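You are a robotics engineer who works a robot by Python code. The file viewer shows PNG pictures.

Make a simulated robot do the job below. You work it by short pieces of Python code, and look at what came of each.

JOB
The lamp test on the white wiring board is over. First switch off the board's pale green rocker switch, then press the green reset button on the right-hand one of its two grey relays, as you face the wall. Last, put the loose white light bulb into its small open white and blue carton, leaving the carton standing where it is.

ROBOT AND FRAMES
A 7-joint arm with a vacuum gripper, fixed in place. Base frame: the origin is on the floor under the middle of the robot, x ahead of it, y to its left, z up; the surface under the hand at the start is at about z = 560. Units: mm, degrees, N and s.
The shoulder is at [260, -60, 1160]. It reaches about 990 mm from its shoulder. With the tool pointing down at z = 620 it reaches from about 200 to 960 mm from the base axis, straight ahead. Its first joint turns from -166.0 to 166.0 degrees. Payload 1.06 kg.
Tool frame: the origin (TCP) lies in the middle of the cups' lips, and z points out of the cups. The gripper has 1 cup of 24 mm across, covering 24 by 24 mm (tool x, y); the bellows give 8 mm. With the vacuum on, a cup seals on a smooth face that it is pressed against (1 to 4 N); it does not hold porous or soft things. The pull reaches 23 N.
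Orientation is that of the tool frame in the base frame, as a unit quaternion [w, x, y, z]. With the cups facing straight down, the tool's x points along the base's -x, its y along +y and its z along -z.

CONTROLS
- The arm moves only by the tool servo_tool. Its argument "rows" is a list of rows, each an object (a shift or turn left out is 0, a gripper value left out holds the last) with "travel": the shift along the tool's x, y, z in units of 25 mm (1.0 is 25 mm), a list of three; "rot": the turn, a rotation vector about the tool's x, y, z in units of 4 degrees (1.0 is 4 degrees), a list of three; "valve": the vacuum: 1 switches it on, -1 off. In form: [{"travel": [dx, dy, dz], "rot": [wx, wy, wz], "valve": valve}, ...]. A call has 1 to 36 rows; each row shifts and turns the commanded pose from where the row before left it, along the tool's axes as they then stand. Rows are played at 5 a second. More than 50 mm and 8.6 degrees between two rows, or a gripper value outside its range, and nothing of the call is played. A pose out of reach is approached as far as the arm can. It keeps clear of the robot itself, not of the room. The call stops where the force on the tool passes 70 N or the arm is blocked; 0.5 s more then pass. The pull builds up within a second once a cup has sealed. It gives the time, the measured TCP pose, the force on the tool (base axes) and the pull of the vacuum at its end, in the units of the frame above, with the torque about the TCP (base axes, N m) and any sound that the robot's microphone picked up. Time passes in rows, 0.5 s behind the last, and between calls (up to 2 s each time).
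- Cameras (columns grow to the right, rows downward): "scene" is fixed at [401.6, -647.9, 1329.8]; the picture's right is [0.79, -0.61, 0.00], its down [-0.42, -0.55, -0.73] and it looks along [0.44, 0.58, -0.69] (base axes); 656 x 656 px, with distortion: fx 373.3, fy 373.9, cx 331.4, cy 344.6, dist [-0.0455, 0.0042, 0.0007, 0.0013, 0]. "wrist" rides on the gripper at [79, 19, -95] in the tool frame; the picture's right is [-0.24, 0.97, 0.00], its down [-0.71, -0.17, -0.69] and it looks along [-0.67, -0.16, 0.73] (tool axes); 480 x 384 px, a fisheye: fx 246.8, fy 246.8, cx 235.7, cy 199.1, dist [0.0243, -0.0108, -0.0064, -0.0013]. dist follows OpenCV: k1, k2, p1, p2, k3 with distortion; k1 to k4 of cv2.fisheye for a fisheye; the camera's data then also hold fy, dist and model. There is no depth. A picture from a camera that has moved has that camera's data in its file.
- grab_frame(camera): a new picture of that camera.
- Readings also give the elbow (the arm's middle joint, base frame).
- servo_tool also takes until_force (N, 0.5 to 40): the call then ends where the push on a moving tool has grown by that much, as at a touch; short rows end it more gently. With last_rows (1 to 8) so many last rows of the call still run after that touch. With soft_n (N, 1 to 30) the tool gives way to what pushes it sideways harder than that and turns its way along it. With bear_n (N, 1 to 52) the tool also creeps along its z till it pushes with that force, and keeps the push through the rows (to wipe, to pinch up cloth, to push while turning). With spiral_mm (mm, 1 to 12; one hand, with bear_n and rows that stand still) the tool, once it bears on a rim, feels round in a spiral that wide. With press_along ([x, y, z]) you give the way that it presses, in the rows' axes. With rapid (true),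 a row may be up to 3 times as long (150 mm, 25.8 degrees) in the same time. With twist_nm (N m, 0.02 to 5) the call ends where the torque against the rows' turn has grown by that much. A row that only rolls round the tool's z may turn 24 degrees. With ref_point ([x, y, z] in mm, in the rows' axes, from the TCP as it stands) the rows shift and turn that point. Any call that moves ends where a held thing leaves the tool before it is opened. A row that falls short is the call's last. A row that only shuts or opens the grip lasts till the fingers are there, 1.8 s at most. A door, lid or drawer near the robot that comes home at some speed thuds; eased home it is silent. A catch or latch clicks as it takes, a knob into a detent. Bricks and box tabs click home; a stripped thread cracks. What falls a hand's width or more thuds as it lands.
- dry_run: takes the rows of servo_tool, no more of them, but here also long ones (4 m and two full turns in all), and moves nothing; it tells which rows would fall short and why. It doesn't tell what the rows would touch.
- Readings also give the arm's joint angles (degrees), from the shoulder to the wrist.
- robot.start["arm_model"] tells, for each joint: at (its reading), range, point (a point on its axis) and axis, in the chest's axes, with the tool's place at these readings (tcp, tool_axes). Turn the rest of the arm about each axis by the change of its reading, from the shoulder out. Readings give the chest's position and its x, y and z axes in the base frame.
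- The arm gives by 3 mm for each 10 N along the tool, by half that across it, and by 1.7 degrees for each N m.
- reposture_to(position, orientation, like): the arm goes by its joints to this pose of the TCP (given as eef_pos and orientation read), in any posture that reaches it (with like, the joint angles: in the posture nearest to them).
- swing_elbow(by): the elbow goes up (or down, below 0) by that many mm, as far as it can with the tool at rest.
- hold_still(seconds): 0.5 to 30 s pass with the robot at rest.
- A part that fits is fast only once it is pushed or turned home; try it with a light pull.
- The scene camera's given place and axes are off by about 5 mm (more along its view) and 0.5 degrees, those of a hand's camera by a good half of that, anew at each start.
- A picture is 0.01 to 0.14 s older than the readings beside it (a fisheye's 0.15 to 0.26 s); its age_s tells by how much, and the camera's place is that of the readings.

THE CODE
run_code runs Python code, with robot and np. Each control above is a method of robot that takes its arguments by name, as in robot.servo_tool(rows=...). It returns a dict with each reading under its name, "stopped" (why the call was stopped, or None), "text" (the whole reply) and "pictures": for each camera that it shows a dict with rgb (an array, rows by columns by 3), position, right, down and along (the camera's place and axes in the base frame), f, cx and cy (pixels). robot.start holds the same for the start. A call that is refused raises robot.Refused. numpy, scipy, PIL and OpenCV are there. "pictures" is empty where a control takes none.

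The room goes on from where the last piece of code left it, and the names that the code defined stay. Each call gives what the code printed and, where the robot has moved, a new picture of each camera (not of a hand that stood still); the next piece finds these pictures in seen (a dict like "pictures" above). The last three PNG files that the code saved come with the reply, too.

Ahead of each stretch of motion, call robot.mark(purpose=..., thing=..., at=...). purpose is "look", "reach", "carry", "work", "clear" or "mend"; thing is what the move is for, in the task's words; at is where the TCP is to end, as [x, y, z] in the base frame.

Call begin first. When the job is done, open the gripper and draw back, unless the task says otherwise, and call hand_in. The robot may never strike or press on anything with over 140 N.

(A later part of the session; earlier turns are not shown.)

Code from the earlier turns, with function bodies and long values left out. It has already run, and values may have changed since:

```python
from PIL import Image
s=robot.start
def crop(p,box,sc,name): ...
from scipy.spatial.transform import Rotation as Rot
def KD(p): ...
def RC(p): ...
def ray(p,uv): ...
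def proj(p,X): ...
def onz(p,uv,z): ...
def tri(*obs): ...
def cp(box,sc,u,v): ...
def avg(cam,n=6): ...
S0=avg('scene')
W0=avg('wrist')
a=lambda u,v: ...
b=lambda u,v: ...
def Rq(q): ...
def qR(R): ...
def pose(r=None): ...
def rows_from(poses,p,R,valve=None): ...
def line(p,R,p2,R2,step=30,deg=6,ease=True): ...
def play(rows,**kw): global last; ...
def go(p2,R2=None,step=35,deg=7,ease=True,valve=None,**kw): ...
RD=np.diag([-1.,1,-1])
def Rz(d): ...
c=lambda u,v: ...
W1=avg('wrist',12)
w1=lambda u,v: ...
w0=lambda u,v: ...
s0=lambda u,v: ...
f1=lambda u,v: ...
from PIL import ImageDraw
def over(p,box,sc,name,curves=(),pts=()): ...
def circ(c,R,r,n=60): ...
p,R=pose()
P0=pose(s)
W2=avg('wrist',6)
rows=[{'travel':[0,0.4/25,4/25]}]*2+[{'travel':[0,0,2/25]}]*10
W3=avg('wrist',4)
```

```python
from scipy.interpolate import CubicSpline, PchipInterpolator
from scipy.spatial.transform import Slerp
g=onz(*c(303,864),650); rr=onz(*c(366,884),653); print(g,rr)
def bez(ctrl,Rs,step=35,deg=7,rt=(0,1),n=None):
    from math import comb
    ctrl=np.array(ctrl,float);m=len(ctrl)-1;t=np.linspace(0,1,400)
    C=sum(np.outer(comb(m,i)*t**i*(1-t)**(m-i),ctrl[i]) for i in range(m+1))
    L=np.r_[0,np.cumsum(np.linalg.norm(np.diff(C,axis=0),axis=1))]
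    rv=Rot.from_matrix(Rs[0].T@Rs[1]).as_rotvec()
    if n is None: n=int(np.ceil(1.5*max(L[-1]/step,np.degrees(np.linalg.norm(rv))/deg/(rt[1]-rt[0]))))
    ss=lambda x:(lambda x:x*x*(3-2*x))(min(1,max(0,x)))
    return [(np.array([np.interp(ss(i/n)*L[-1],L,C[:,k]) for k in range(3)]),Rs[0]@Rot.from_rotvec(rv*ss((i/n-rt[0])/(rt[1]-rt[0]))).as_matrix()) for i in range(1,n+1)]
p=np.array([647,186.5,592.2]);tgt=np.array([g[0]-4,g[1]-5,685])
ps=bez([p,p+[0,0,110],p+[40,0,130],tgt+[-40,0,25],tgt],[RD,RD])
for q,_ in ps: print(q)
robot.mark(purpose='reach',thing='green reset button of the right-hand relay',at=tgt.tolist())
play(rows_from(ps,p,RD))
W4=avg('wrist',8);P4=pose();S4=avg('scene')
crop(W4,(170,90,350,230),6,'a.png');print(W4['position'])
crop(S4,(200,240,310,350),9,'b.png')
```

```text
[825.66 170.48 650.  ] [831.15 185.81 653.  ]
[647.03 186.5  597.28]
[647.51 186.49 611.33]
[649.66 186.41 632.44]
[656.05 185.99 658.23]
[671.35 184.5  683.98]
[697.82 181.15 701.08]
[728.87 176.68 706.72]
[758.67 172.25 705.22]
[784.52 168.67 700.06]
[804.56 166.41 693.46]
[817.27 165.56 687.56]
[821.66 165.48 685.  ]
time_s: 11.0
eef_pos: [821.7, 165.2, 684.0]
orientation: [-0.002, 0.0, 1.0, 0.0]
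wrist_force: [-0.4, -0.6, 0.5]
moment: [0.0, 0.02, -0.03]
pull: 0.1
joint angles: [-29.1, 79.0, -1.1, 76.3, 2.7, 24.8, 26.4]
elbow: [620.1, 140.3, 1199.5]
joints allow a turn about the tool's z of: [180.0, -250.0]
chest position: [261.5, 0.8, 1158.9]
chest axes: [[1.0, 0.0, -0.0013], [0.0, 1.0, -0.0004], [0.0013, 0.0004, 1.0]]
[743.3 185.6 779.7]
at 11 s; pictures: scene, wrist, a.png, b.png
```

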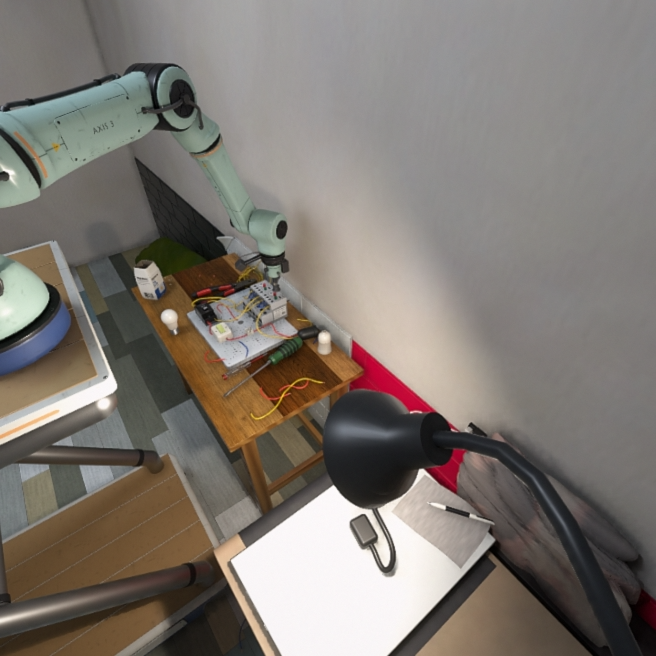

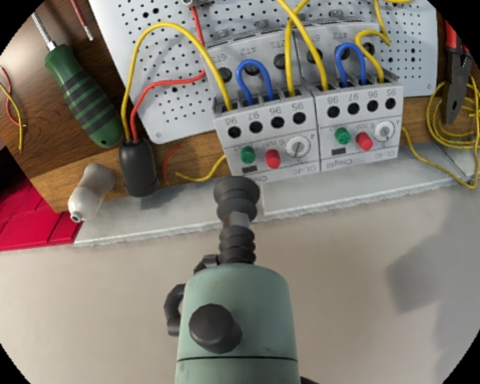

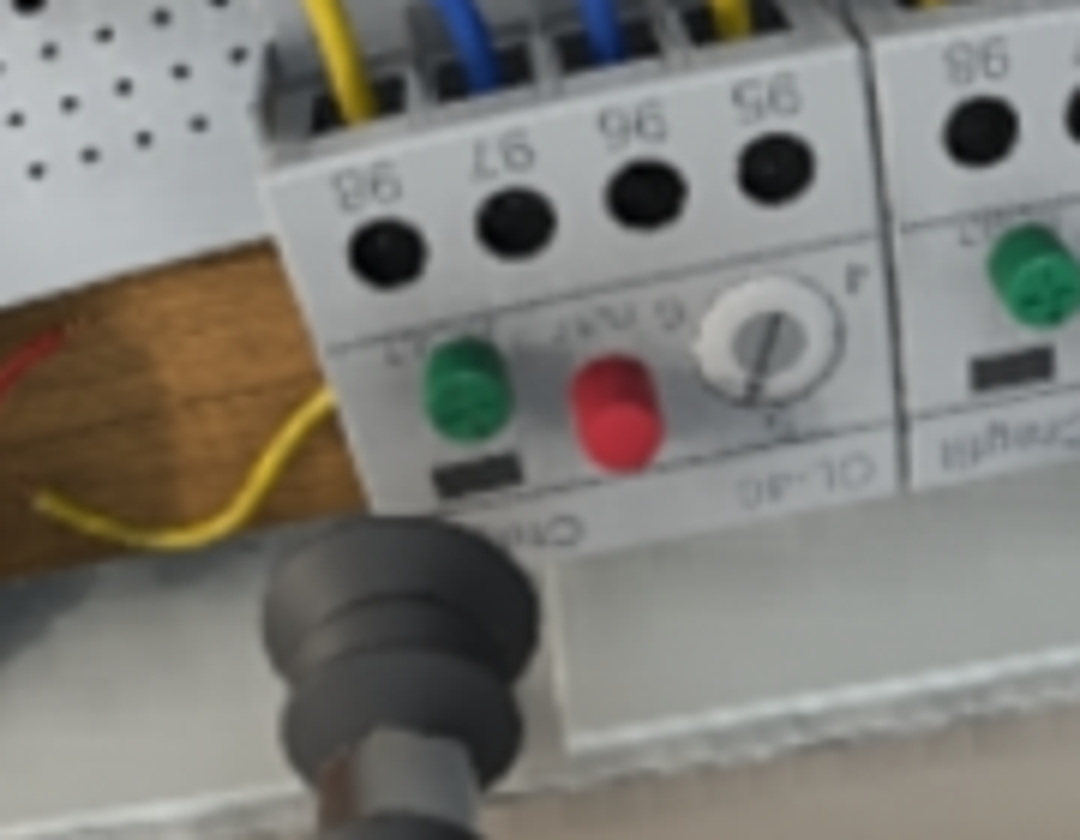

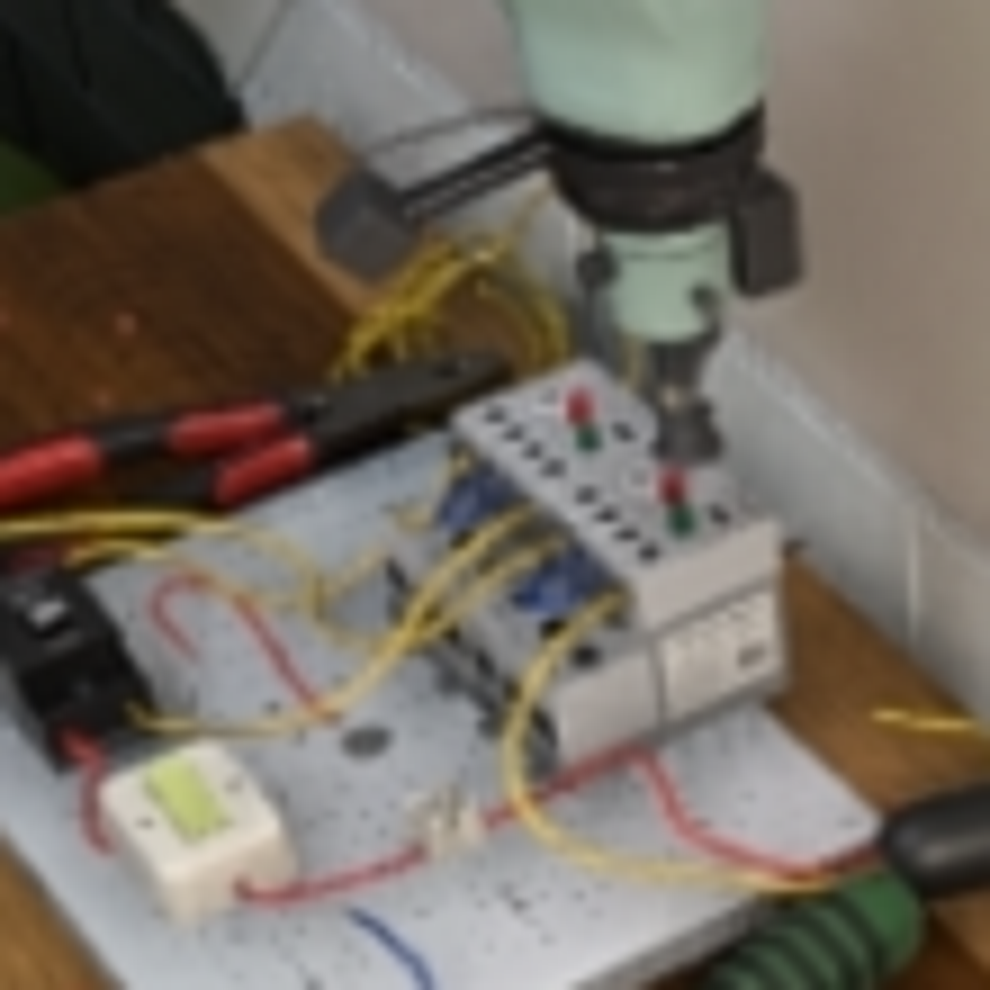

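```python
w4=lambda u,v:(W4,cp((170,90),6,u,v))
print('green',tri(w4(469,403),c(306,866)))
print('red',tri(w4(622,433),c(368,886)))
for a_,b_ in [((387,253),(280,794)),((516,222),(330,787)),((646,194),(380,780)),((776,168),(428,773)),((981,131),(507,764))]: print(tri(w4(*a_),c(*b_)))
print('greenL',tri(w4(1042,289),c(528,834),f1(771,693)),tri(w4(1042,289),f1(771,693)))
print(onz(*w4(469,403),651),onz(*w4(622,433),654), onz(*w4(467,373),645),onz(*w4(613,390),645))
print('cup centre',onz(*w4(402,622),684),onz(*w4(402,622),687))
```

```text
green (array([828. , 172.5, 648.2]), [0.8, 0.8])
red (array([833.3, 187.7, 651.3]), [0.7, 0.7])
(array([811.4, 167.7, 643. ]), [0.7, 0.7])
(array([811.4, 181.3, 641.9]), [0.7, 0.7])
(array([811.2, 194.9, 641.4]), [0.8, 0.8])
(array([811.3, 208.7, 640.2]), [0.9, 0.9])
(array([810.7, 231. , 640.1]), [0.9, 0.9])
greenL (array([824.4, 233. , 651.4]), [1.0, 1.8, 0.8]) (array([824.6, 233.5, 652. ]), [0.2, 0.2])
[827.08 172.89 651.  ] [832.26 187.84 654.  ] [827.17 172.88 645.  ] [832.79 187.86 645.  ]
cup centre [826.37 165.88 684.  ] [823.77 166.5  687.  ]
at 11 s; pictures: none, as the robot has not moved
```

```python
robot.mark(purpose='work',thing='green reset button of the right-hand relay',at=[821.7,167,645])
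rows=[{'travel':[0,0.3/25,5/25]}]*5+[{'travel':[0,0,3/25]}]+[{'travel':[0,0,2/25]}]*9
r=play(rows,until_force=6)
W5=avg('wrist',4);P5=pose()
crop(W5,(170,130,350,270),6,'a.png');print(W5['position'])
crop(avg('scene'),(240,260,310,330),14,'b.png')
```

```text
time_s: 14.7
eef_pos: [820.6, 168.5, 642.7]
orientation: [-0.001, 0.0, 1.0, -0.001]
wrist_force: [-0.1, 2.1, 4.0]
moment: [-0.07, -0.03, -0.03]
pull: 0.1
joint angles: [-29.2, 84.6, -0.9, 70.9, 2.0, 24.5, 27.3]
elbow: [624.5, 141.2, 1160.9]
joints allow a turn about the tool's z of: [170.0, -250.0]
chest position: [261.3, 0.9, 1159.0]
chest axes: [[1.0, 0.0, -0.0011], [0.0, 1.0, -0.0004], [0.0011, 0.0004, 1.0]]
stopped in row 15: the force on the tool changed by as much as was asked; the commanded pose now lies on the row's line, as far along as the tool got
[743.2 187.5 737.9]
at 15 s; pictures: scene, wrist, a.png, b.png
```

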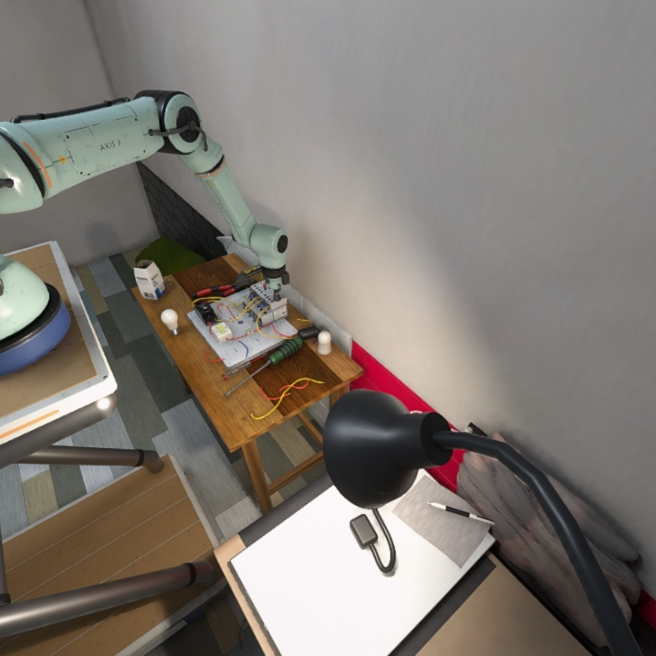

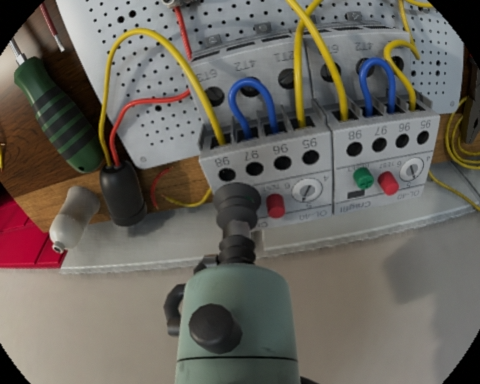

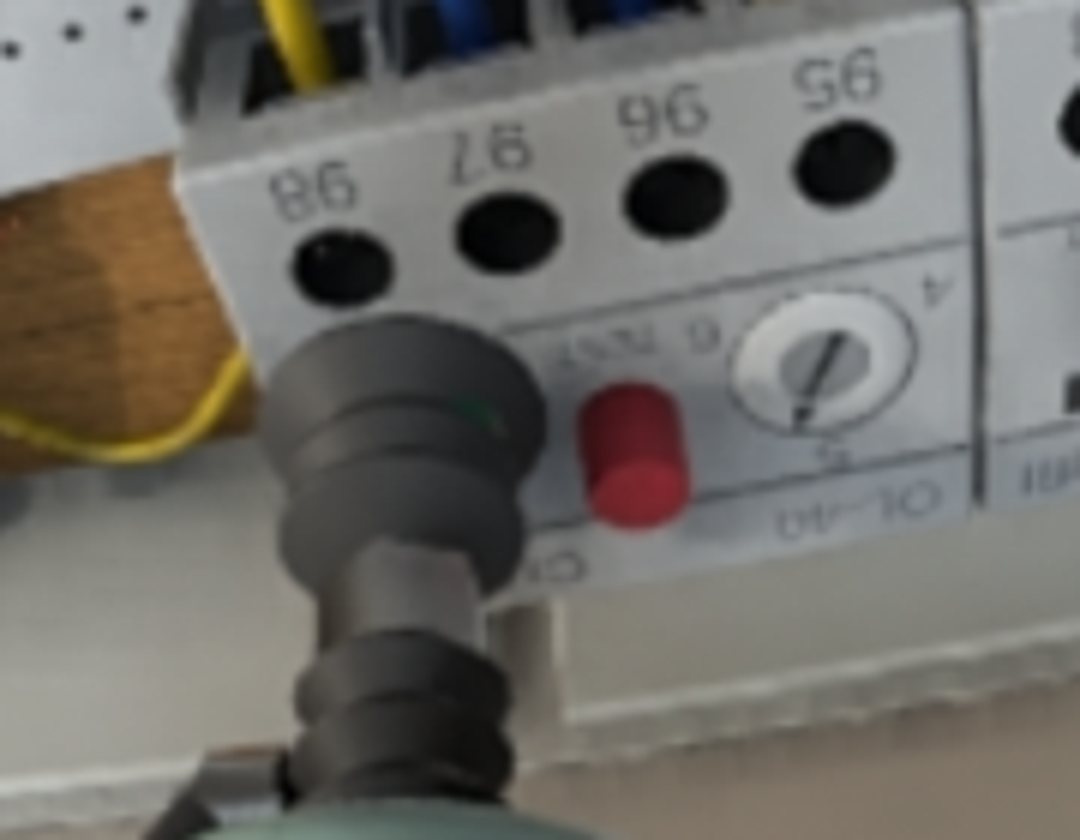

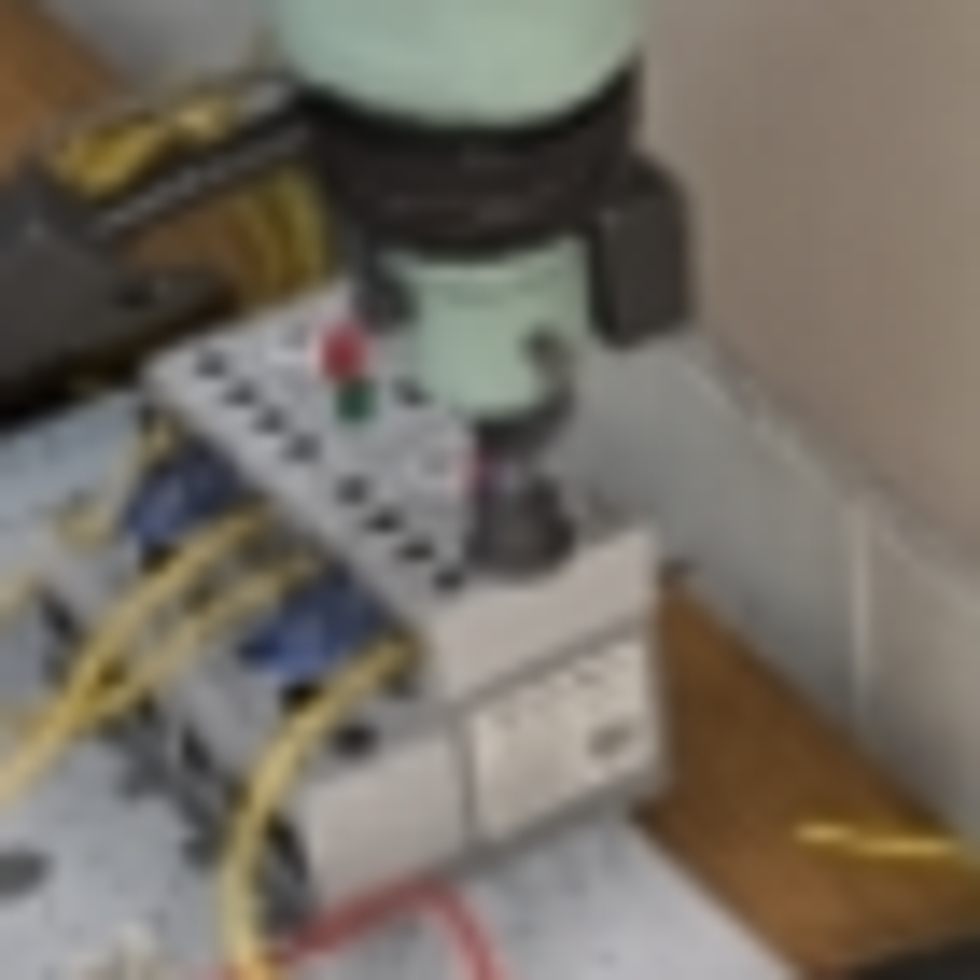

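```python
r=robot.grab_frame(camera='wrist');print(r['text'],r.keys())
W5=avg('wrist',12)
w5=lambda u,v:(W5,cp((170,130),6,u,v))
for a_,b_ in [((387,253),(343,268)),((516,222),(508,233)),((646,194),(677,197)),((776,168),(844,164)),((622,433),(639,494)),((768,342),(824,367))]: print(tri(w4(*a_),w5(*b_)))
crop(W5,(205,170,295,240),12,'a.png')
crop(W4,(225,130,295,185),14,'b.png')
```

```text
taken dict_keys(['stopped', 'text', 'taken', 'pictures'])
(array([808.9, 167.8, 648.7]), [0.7, 0.7])
(array([808.6, 180.7, 648.6]), [0.8, 0.8])
(array([809.3, 193.7, 646.8]), [0.9, 0.9])
(array([809.8, 207.1, 645.4]), [0.9, 0.9])
(array([830.1, 186.9, 656.8]), [0.9, 0.9])
(array([828.9, 204.1, 647.1]), [0.9, 0.9])
at 15 s; pictures: a.png, b.png
```

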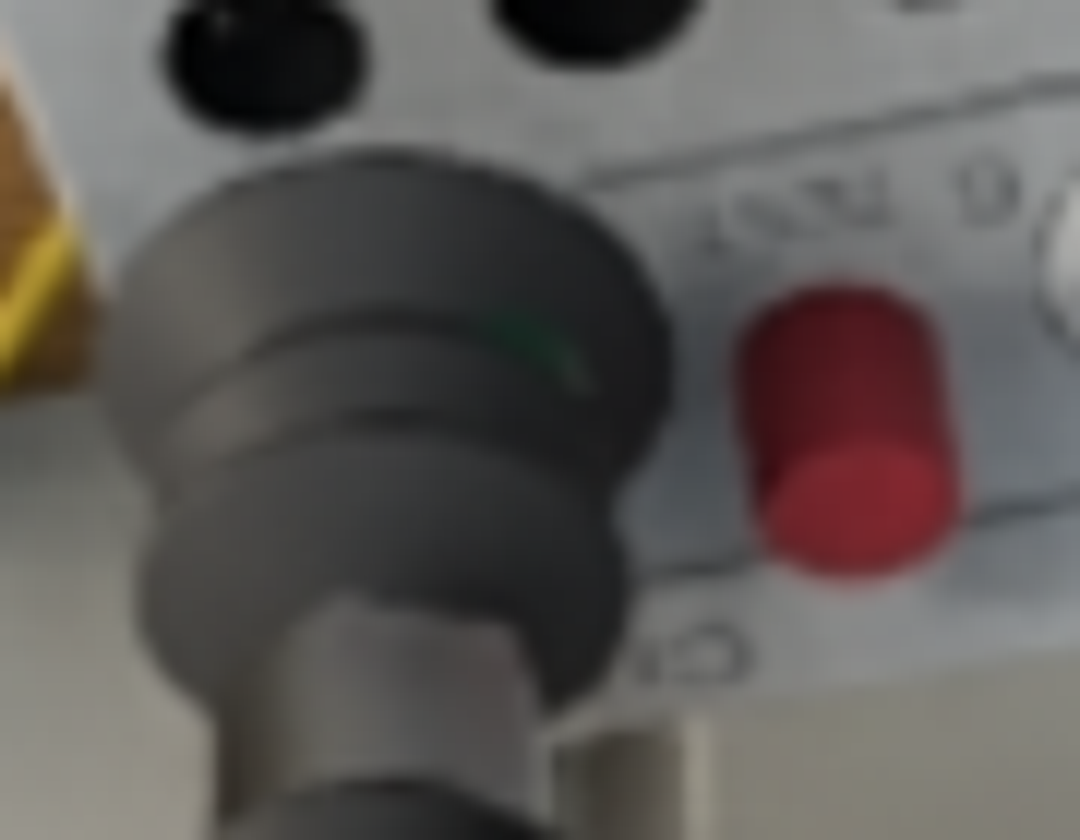

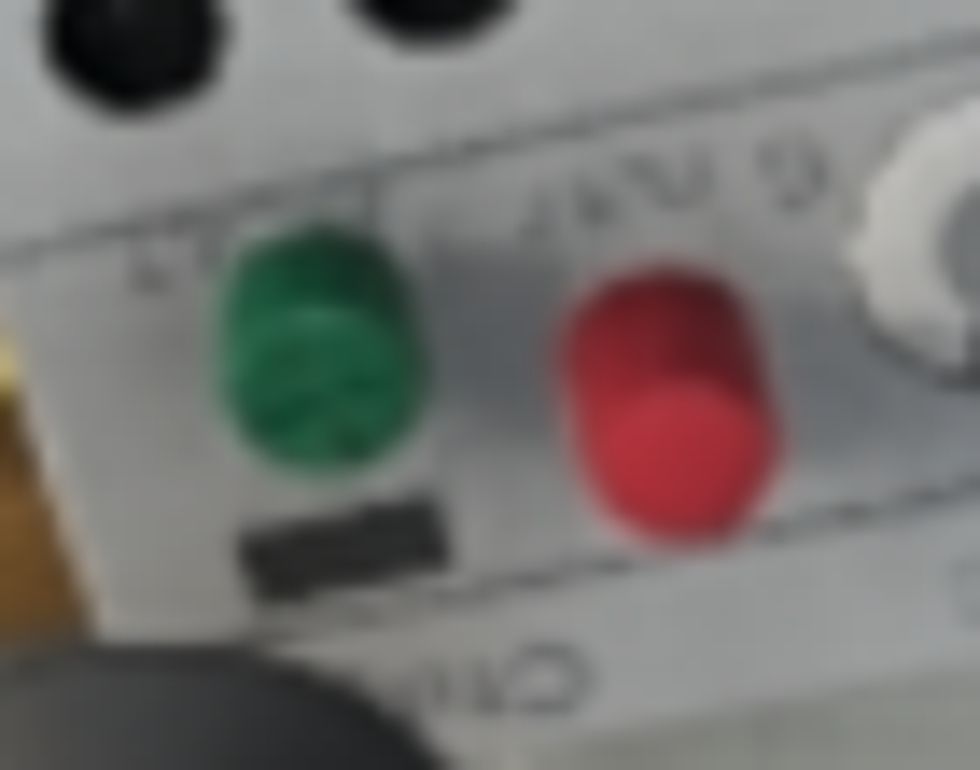

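```python
from scipy.optimize import least_squares
zf=645
prs=[((387,253),(343,268)),((516,222),(508,233)),((646,194),(677,197)),((776,168),(844,164)),((264,182),(180,186))]
X=np.array([onz(*w4(*a_),zf) for a_,b_ in prs]);U=np.array([w5(*b_)[1] for a_,b_ in prs])
def sh(p,d): q=dict(p);q['position']=np.array(p['position'])+d;return q
f=least_squares(lambda d:(proj(sh(W5,d),X)-U).ravel(),np.zeros(3));print(f.x,f.fun)
W5c=sh(W5,f.x)
w4b=lambda u,v:(W4,cp((225,130),14,u,v))
gb=onz(*w4b(317,310),zf);rb=onz(*w4b(660,345),zf)
for h in (5,6,7,8,10,11): print(h,onz(*w4b(326,390),zf+h)-gb,onz(*w4b(686,463),zf+h)-rb)
I=np.eye(3)
cs=[circ(gb,I,4.4),circ(gb+[0,0,6.3],I,4.4),circ(rb,I,4.4),circ(rb+[0,0,9.3],I,4.4),circ(gb+[0,0,3.3],I,4.4)]
over(W4,(225,130,295,185),14,'b.png',cs)
cc=onz(W5c,cp((205,170),12,385,355),zf);print('cup if on face',cc,gb,rb)
cs.append(circ(cc,I,12))
over(W5c,(205,170,295,240),12,'a.png',cs)
```

```text
[-0.24  1.81 -0.04] [-0.14  0.15 -0.05 -0.15 -0.13  0.07  0.15  0.    0.17 -0.07]
5 [ 1.13 -0.01  5.  ] [3.32 0.14 5.  ]
6 [0.48 0.09 6.  ] [2.6  0.12 6.  ]
7 [-0.18  0.19  7.  ] [1.89 0.1  7.  ]
8 [-0.83  0.29  8.  ] [1.18 0.08 8.  ]
10 [-2.14  0.49 10.  ] [-0.25  0.04 10.  ]
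11 [-2.8   0.58 11.  ] [-0.96  0.03 11.  ]
cup if on face [827.91 168.89 645.  ] [827.08 172.74 645.  ] [832.47 187.86 645.  ]
at 15 s; pictures: b.png, a.png
```

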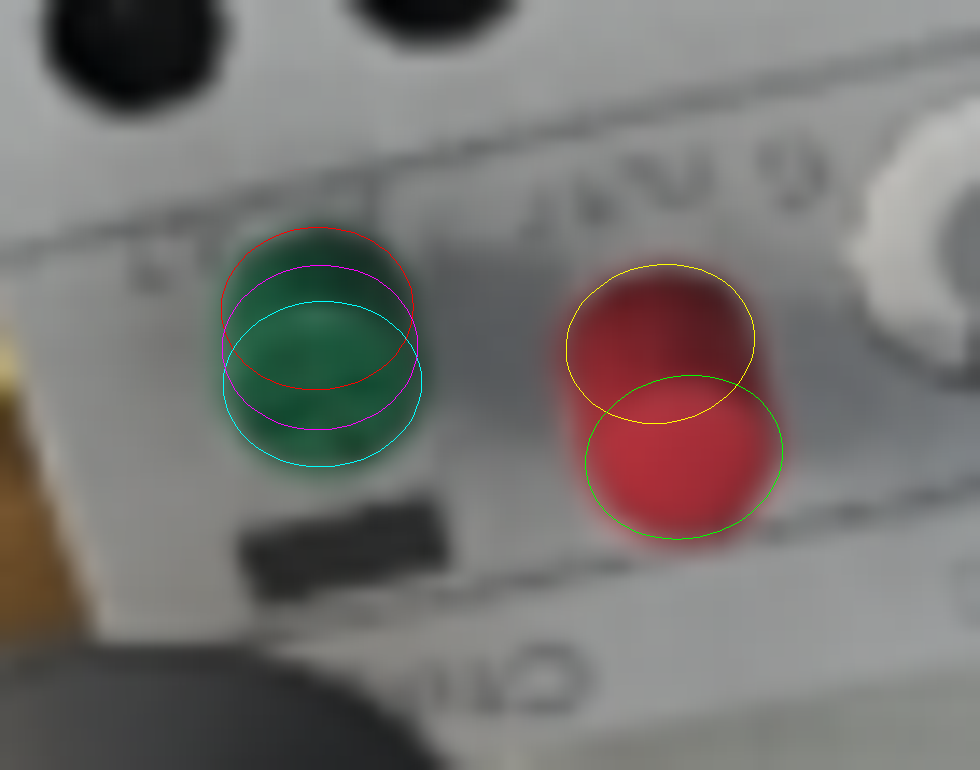

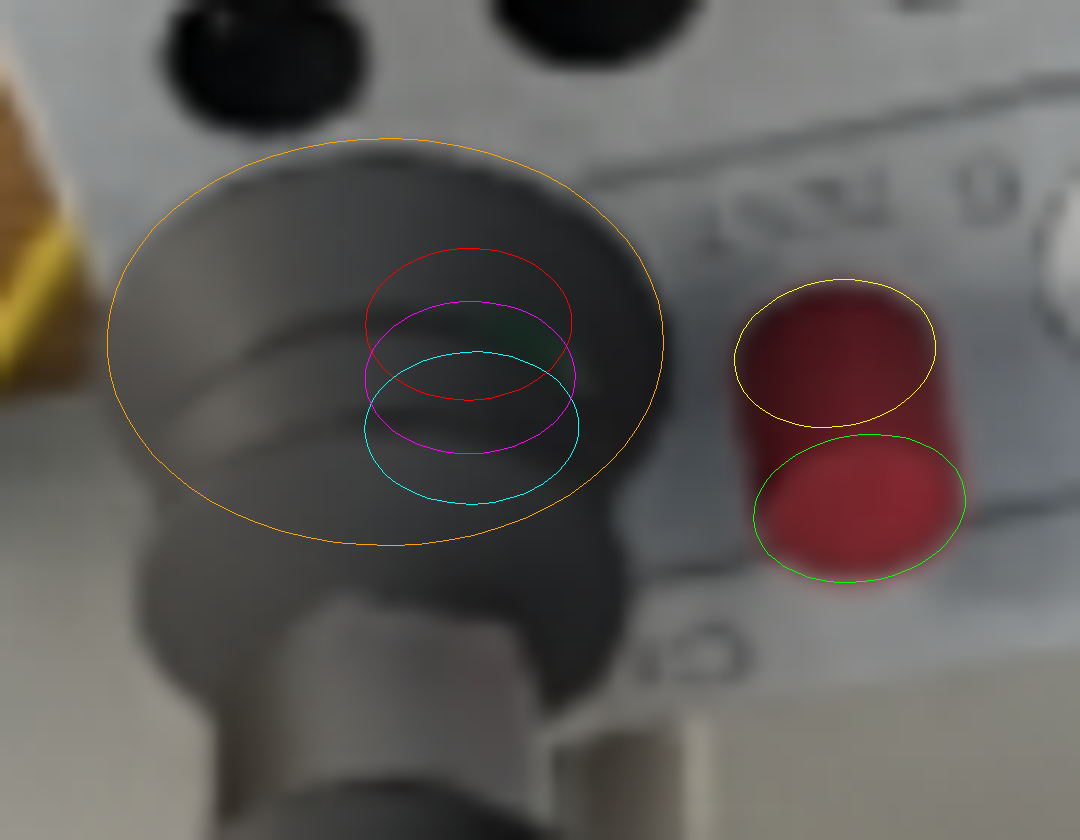

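```python
r=robot.hold_still(seconds=1.0);print(r['text'])
```

```text
time_s: 15.7
eef_pos: [820.6, 168.5, 642.7]
orientation: [-0.001, 0.0, 1.0, -0.001]
wrist_force: [-0.4, 0.4, 3.6]
mean force: [-1.44, 1.62, 4.06]
moment: [-0.03, -0.03, -0.01]
pull: 0.0
joint angles: [-29.2, 84.6, -0.9, 70.9, 2.0, 24.5, 27.3]
elbow: [624.5, 141.2, 1160.9]
chest position: [261.3, 0.9, 1159.0]
chest axes: [[1.0, 0.0, -0.0011], [0.0, 1.0, -0.0004], [0.0011, 0.0004, 1.0]]
at 16 s; pictures: scene, wrist
```

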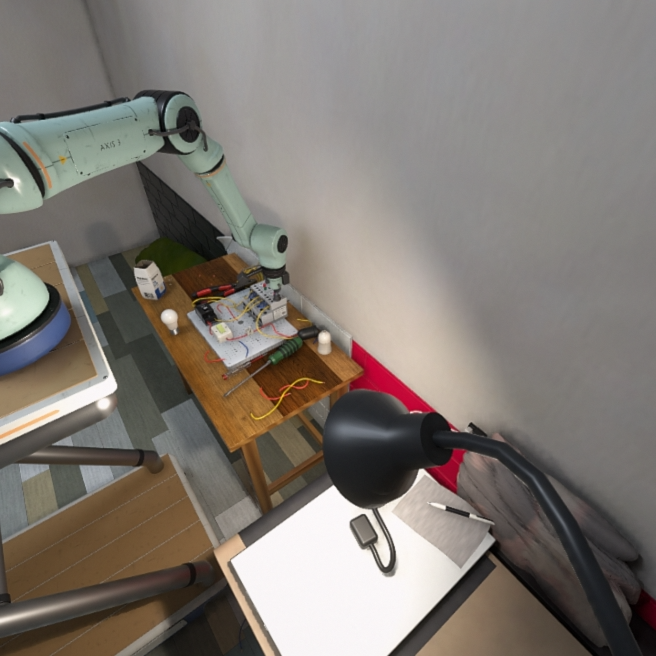

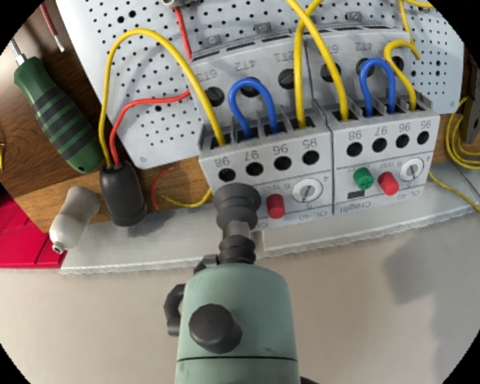

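```python
robot.mark(purpose='mend',thing='green reset button of the right-hand relay',at=[826.5,162.5,657])
p=np.zeros(3)
play(rows_from([(np.array(q,float),RD) for q in [(0,0,7),(1,-1,14),(5.2,-5.2,15)]],p,RD))
W6=avg('wrist',6)
crop(W6,(170,130,350,270),6,'a.png');print(W6['position'])
```

```text
time_s: 16.7
eef_pos: [826.0, 162.6, 657.9]
orientation: [-0.001, 0.0, 1.0, 0.0]
wrist_force: [-0.6, -0.1, -1.1]
moment: [0.03, -0.01, 0.04]
pull: 0.1
joint angles: [-28.4, 82.9, -0.8, 72.1, 2.0, 25.0, 26.5]
elbow: [624.2, 134.3, 1170.8]
joints allow a turn about the tool's z of: [180.0, -250.0]
chest position: [261.5, 0.8, 1158.9]
chest axes: [[1.0, 0.0, -0.0013], [0.0, 1.0, -0.0003], [0.0013, 0.0003, 1.0]]
[748.5 180.  751.7]
at 17 s; pictures: scene, wrist, a.png
```

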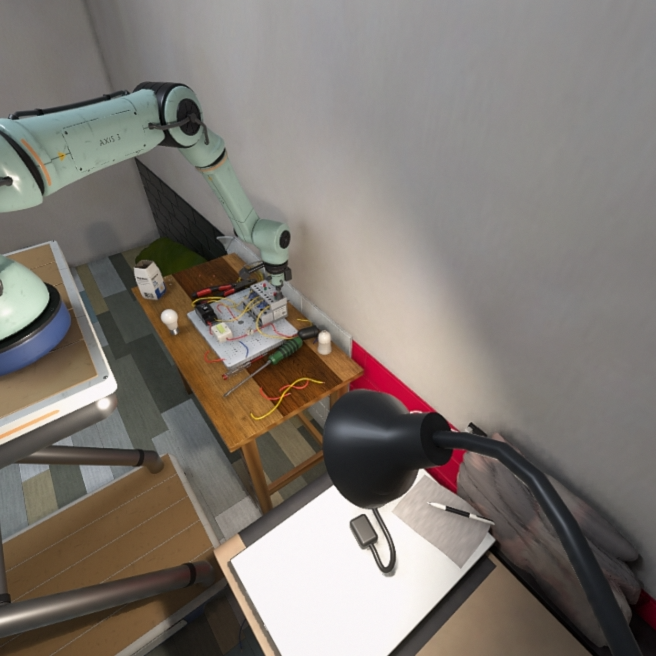

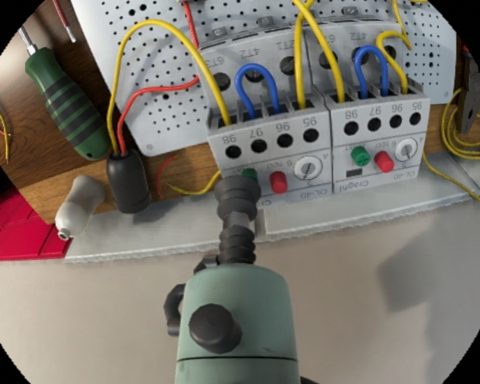

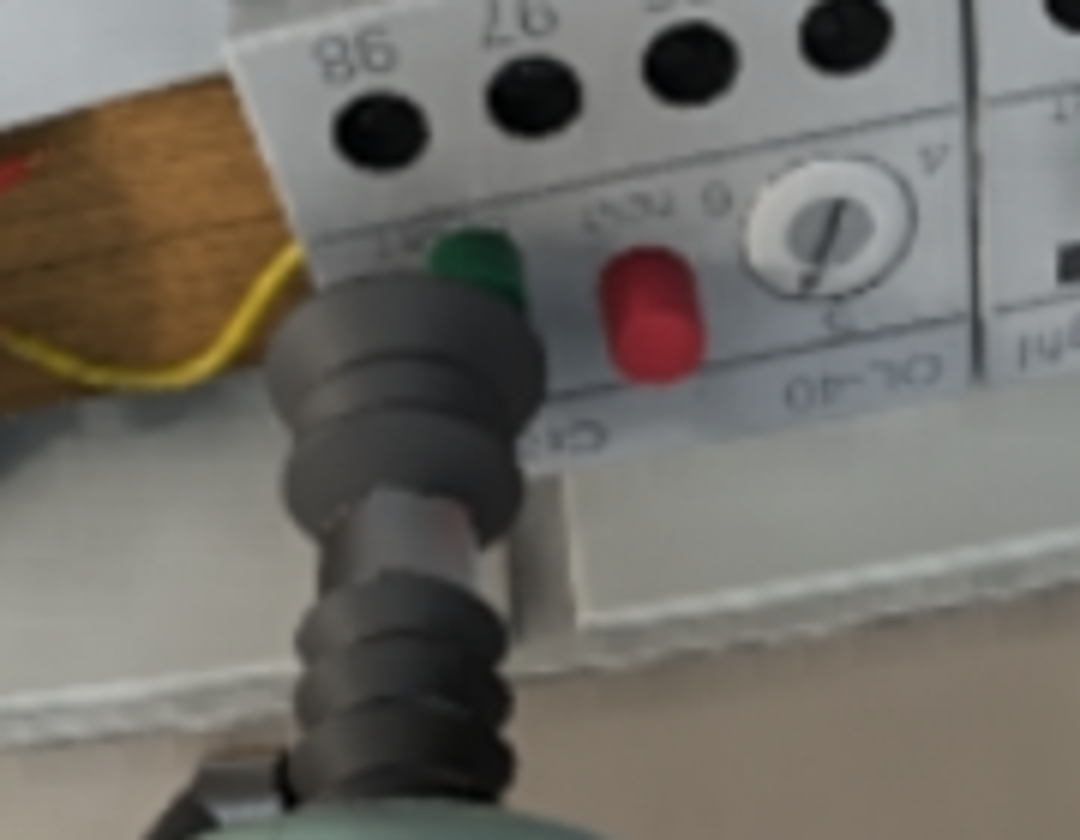

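```python
robot.mark(purpose='work',thing='green reset button of the right-hand relay',at=[826,162.6,642])
r=play([{'travel':[0,0,2/25]}]*10,until_force=9)
W7=avg('wrist',8)
crop(W7,(170,130,350,270),6,'a.png');print(W7['position'])
crop(avg('scene'),(240,260,310,330),14,'b.png')
```

```text
time_s: 19.4
eef_pos: [827.8, 162.0, 642.8]
orientation: [-0.002, 0.0, 1.0, 0.0]
wrist_force: [1.2, -1.9, 4.7]
moment: [0.03, 0.03, -0.03]
pull: 0.2
joint angles: [-28.1, 84.9, -0.6, 70.0, 1.6, 25.1, 26.6]
elbow: [624.3, 135.2, 1159.1]
joints allow a turn about the tool's z of: [170.0, -250.0]
chest position: [261.4, 0.7, 1159.0]
chest axes: [[1.0, 0.0, -0.0012], [0.0, 1.0, -0.0003], [0.0012, 0.0003, 1.0]]
heard: click
stopped in row 10: the force on the tool changed by as much as was asked; the commanded pose now lies on the row's line, as far along as the tool got
[748.3 179.6 737.9]
at 19 s; pictures: scene, wrist, a.png, b.png
```

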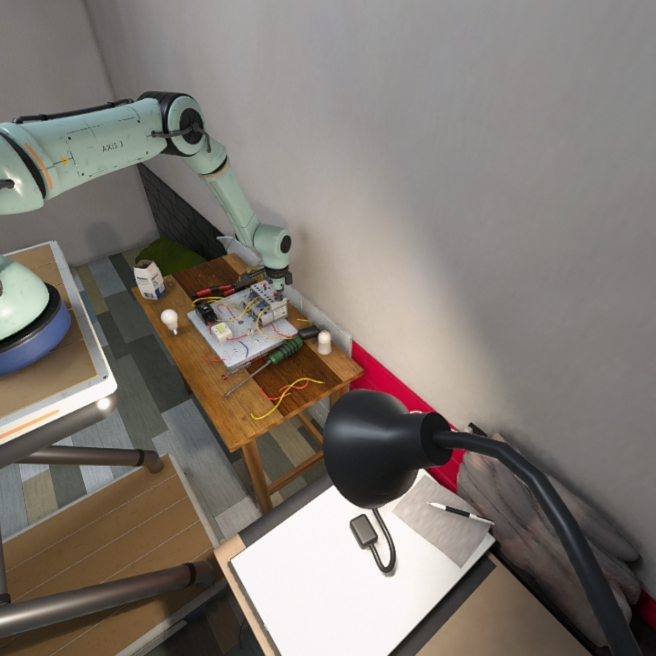

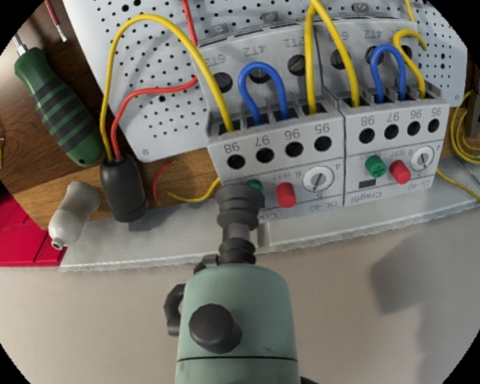

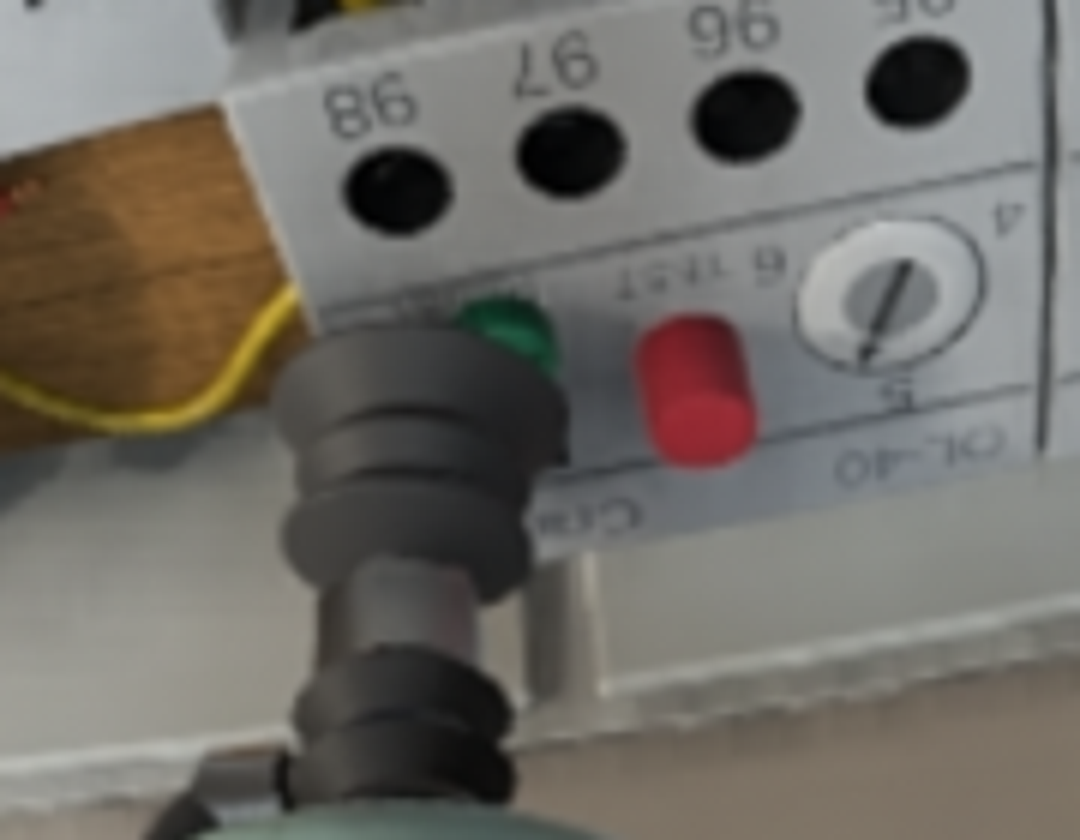

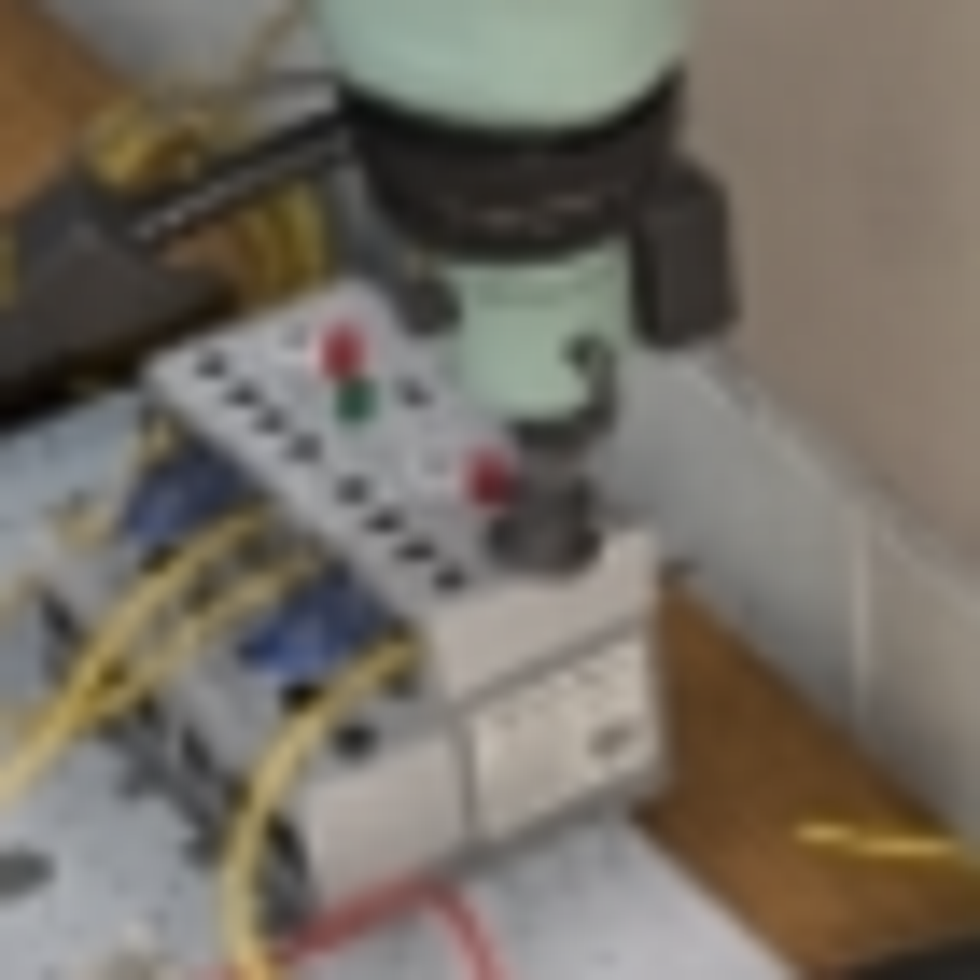

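```python
off=np.array([-5.3,1.2,2])
S7=avg('scene',10)
sb=lambda u,v:cp((185,270),8,u,v)
pts=[(np.array([634.3,204.1,592.7])+off,s0(297,430)[1]),(np.array([664.5,204,592.4])+off,s0(607,293)[1]),
(np.array([720.9,222.8,570])+off,sb(447,419)),
(X[0]+off,cp((240,260),14,450,579)),(X[3]+off,cp((240,260),14,351,492)),
(np.array([824.6,233.5,649])+off,cp((240,260),14,353,400)),
(np.array([907.3,-151,556])+off,cp((120,230),4,973,560)),
(P0[0],cp((235,190),14,447,792)),(P4[0],cp((200,240),9,690,442)),
(onz(*f1(300,271),571)+off,sb(352,748))]
XX=np.array([q[0] for q in pts]);UU=np.array([q[1] for q in pts])
def adj(p,x):
    q=dict(p);q['position']=np.array(p['position'])+x[:3];M=Rot.from_rotvec(x[3:6],degrees=True).as_matrix()
    for k in('right','down','along'): q[k]=M@np.array(p[k])
    return q
f=least_squares(lambda x:np.r_[(proj(adj(S0,x),XX)-UU).ravel()/0.6,x[:3]/6,x[3:]/0.5],np.zeros(6));print(f.x,f.fun)
xs=f.x;Sc=adj(S7,xs)
sa=lambda u,v:(Sc,cp((125,250),10,u,v))
zt=558
for n,uv in dict(cart_near=(332,497),cart_left=(183,485),cart_right=(412,420),tabc=(62,385)).items(): print(n,onz(*sa(*uv),zt))
o,d=ray(*sa(443,670));o,d1=ray(*sa(358,670));o,d2=ray(*sa(528,670))
B=onz(*sa(443,670),zt+27);print(B,np.linalg.norm(B-o)*np.linalg.norm(d1-d2))
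print('cap',onz(*sa(500,822),zt+13))
cn=onz(*sa(332,497),zt)
over(Sc,(125,250,205,345),10,'a.png',[[cn,cn+[0,0,140]]],[cn+[0,0,h] for h in (80,100,120,140)])
```

```text
[ 0.08 -5.08 -0.95 -0.59 -0.11  0.23] [-0.18 -0.3  -0.7   0.29 -0.22  0.05  0.11 -0.26  0.24 -0.25 -0.15 -0.31
  0.74  0.1  -0.05 -0.04 -0.67  1.2   0.94 -0.3   0.01 -0.85 -0.16 -1.18
 -0.22  0.47]
cart_near [547.86 520.81 558.  ]
cart_left [508.16 559.49 558.  ]
cart_right [585.61 548.49 558.  ]
tabc [490.94 647.12 558.  ]
[541.41 368.23 585.  ] 49.85281663330072
cap [532.82 304.99 571.  ]
at 19 s; pictures: a.png
```

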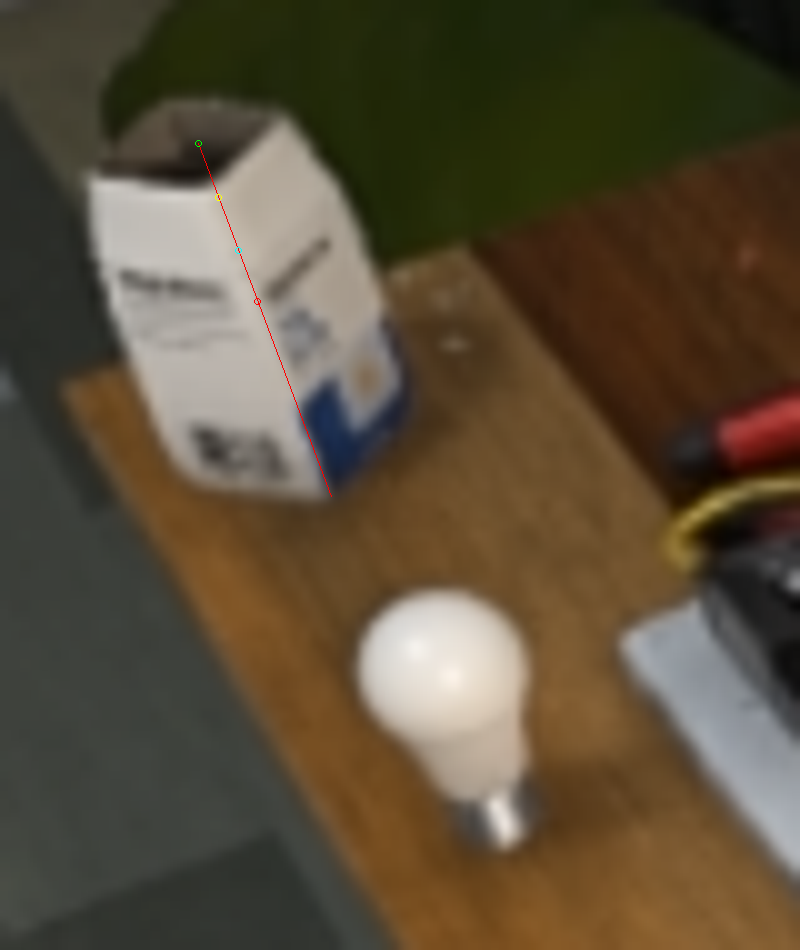

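```python
def Rx(d): return Rot.from_euler('x',d,degrees=True).as_matrix()
print([onz(Sc,uv,880) for uv in [(115,385),(55,242)]])
Rg=Rz(-7)@Rx(-38)@RD;print(Rg)
p=np.array([826.5,162.3,642.8]);tgt=np.array([552,462,745.])
ps=bez([p,p+[0,0,90],p+[-40,40,140],tgt+[70,-60,30],tgt],[RD,Rg],step=42,rt=(0.15,1))
for q,R in ps: print(q,R[:,2])
rows=rows_from(ps,p,RD)
print(robot.dry_run(rows=rows)['text'])
G=np.array([541,368,583.])-Rg[:,2]*22
print(robot.dry_run(rows=rows_from(ps+line(tgt,Rg,G,Rg),p,RD))['text'])
```

```text
[array([ 357.69, -151.24,  880.  ]), array([353.88, 430.26, 880.  ])]
[[-0.99  0.1  -0.08]
 [ 0.12  0.78 -0.61]
 [ 0.   -0.62 -0.79]]
[826.46 162.34 647.51] [ 0.  0. -1.]
[825.81 163.01 660.82] [ 0.  0. -1.]
[822.81 166.18 681.16] [-0. -0. -1.]
[814.44 175.33 705.2 ] [-0.   -0.02 -1.  ]
[798.74 192.86 727.2 ] [-0.   -0.05 -1.  ]
[777.27 217.17 743.54] [-0.01 -0.1  -1.  ]
[752.4  245.49 754.47] [-0.01 -0.15 -0.99]
[725.73 275.88 761.19] [-0.02 -0.21 -0.98]
[698.34 306.96 764.68] [-0.02 -0.27 -0.96]
[671.11 337.6  765.66] [-0.03 -0.34 -0.94]
[644.85 366.78 764.65] [-0.04 -0.4  -0.91]
[620.31 393.54 762.12] [-0.05 -0.46 -0.89]
[598.26 416.94 758.48] [-0.06 -0.51 -0.86]
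[579.5  436.13 754.19] [-0.06 -0.55 -0.83]
[564.89 450.34 749.86] [-0.07 -0.58 -0.81]
[555.39 459.05 746.4 ] [-0.07 -0.6  -0.79]
[552. 462. 745.] [-0.08 -0.61 -0.79]
every row is in reach
every row is in reach
at 19 s; pictures: scene, wrist
```

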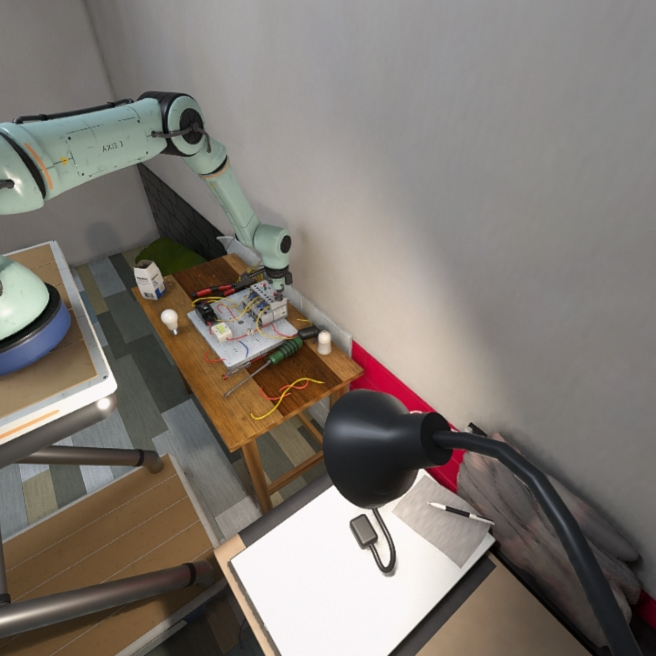

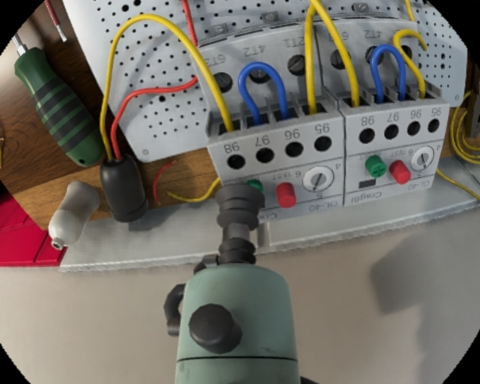

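```python
RCt=RC(W0)@P0[1]
def camat(p,R):
    q=dict(W0);q['position']=p+R@np.array([84,20,-97.]);M=RCt@R.T
    q['right'],q['down'],q['along']=M;return q
print(proj(camat(tgt,Rg),[[547,560,678],[547,600,678],[508,560,678],[508,560,558],[541,368,583],[533,295,570]]))
robot.mark(purpose='reach',thing='loose white light bulb',at=tgt.tolist())
play(rows)
W8=avg('wrist',10);P8=pose();S8=avg('scene')
crop(W8,(0,0,480,384),2.5,'a.png');print(W8['position'])
crop(S8,(100,180,260,350),6,'b.png')
```

```text
[[446.57 139.46]
 [507.46 153.73]
 [449.47  67.77]
 [435.22  37.01]
 [257.18  81.21]
 [218.3   78.96]]
time_s: 23.2
eef_pos: [551.3, 462.7, 742.5]
orientation: [-0.016, 0.059, 0.943, -0.326]
wrist_force: [-0.3, -0.1, -0.4]
moment: [0.01, 0.05, 0.01]
pull: 0.1
joint angles: [-73.0, 90.9, -7.8, 43.2, -0.2, 83.2, 77.7]
elbow: [388.9, 331.4, 1113.7]
joints allow a turn about the tool's z of: [100.0, -270.0]
chest position: [261.0, 1.3, 1158.6]
chest axes: [[1.0, 0.0, -0.001], [0.0, 1.0, -0.0011], [0.001, 0.0011, 1.0]]
[482.1 544.4 803.4]
at 23 s; pictures: scene, wrist, a.png, b.png
```

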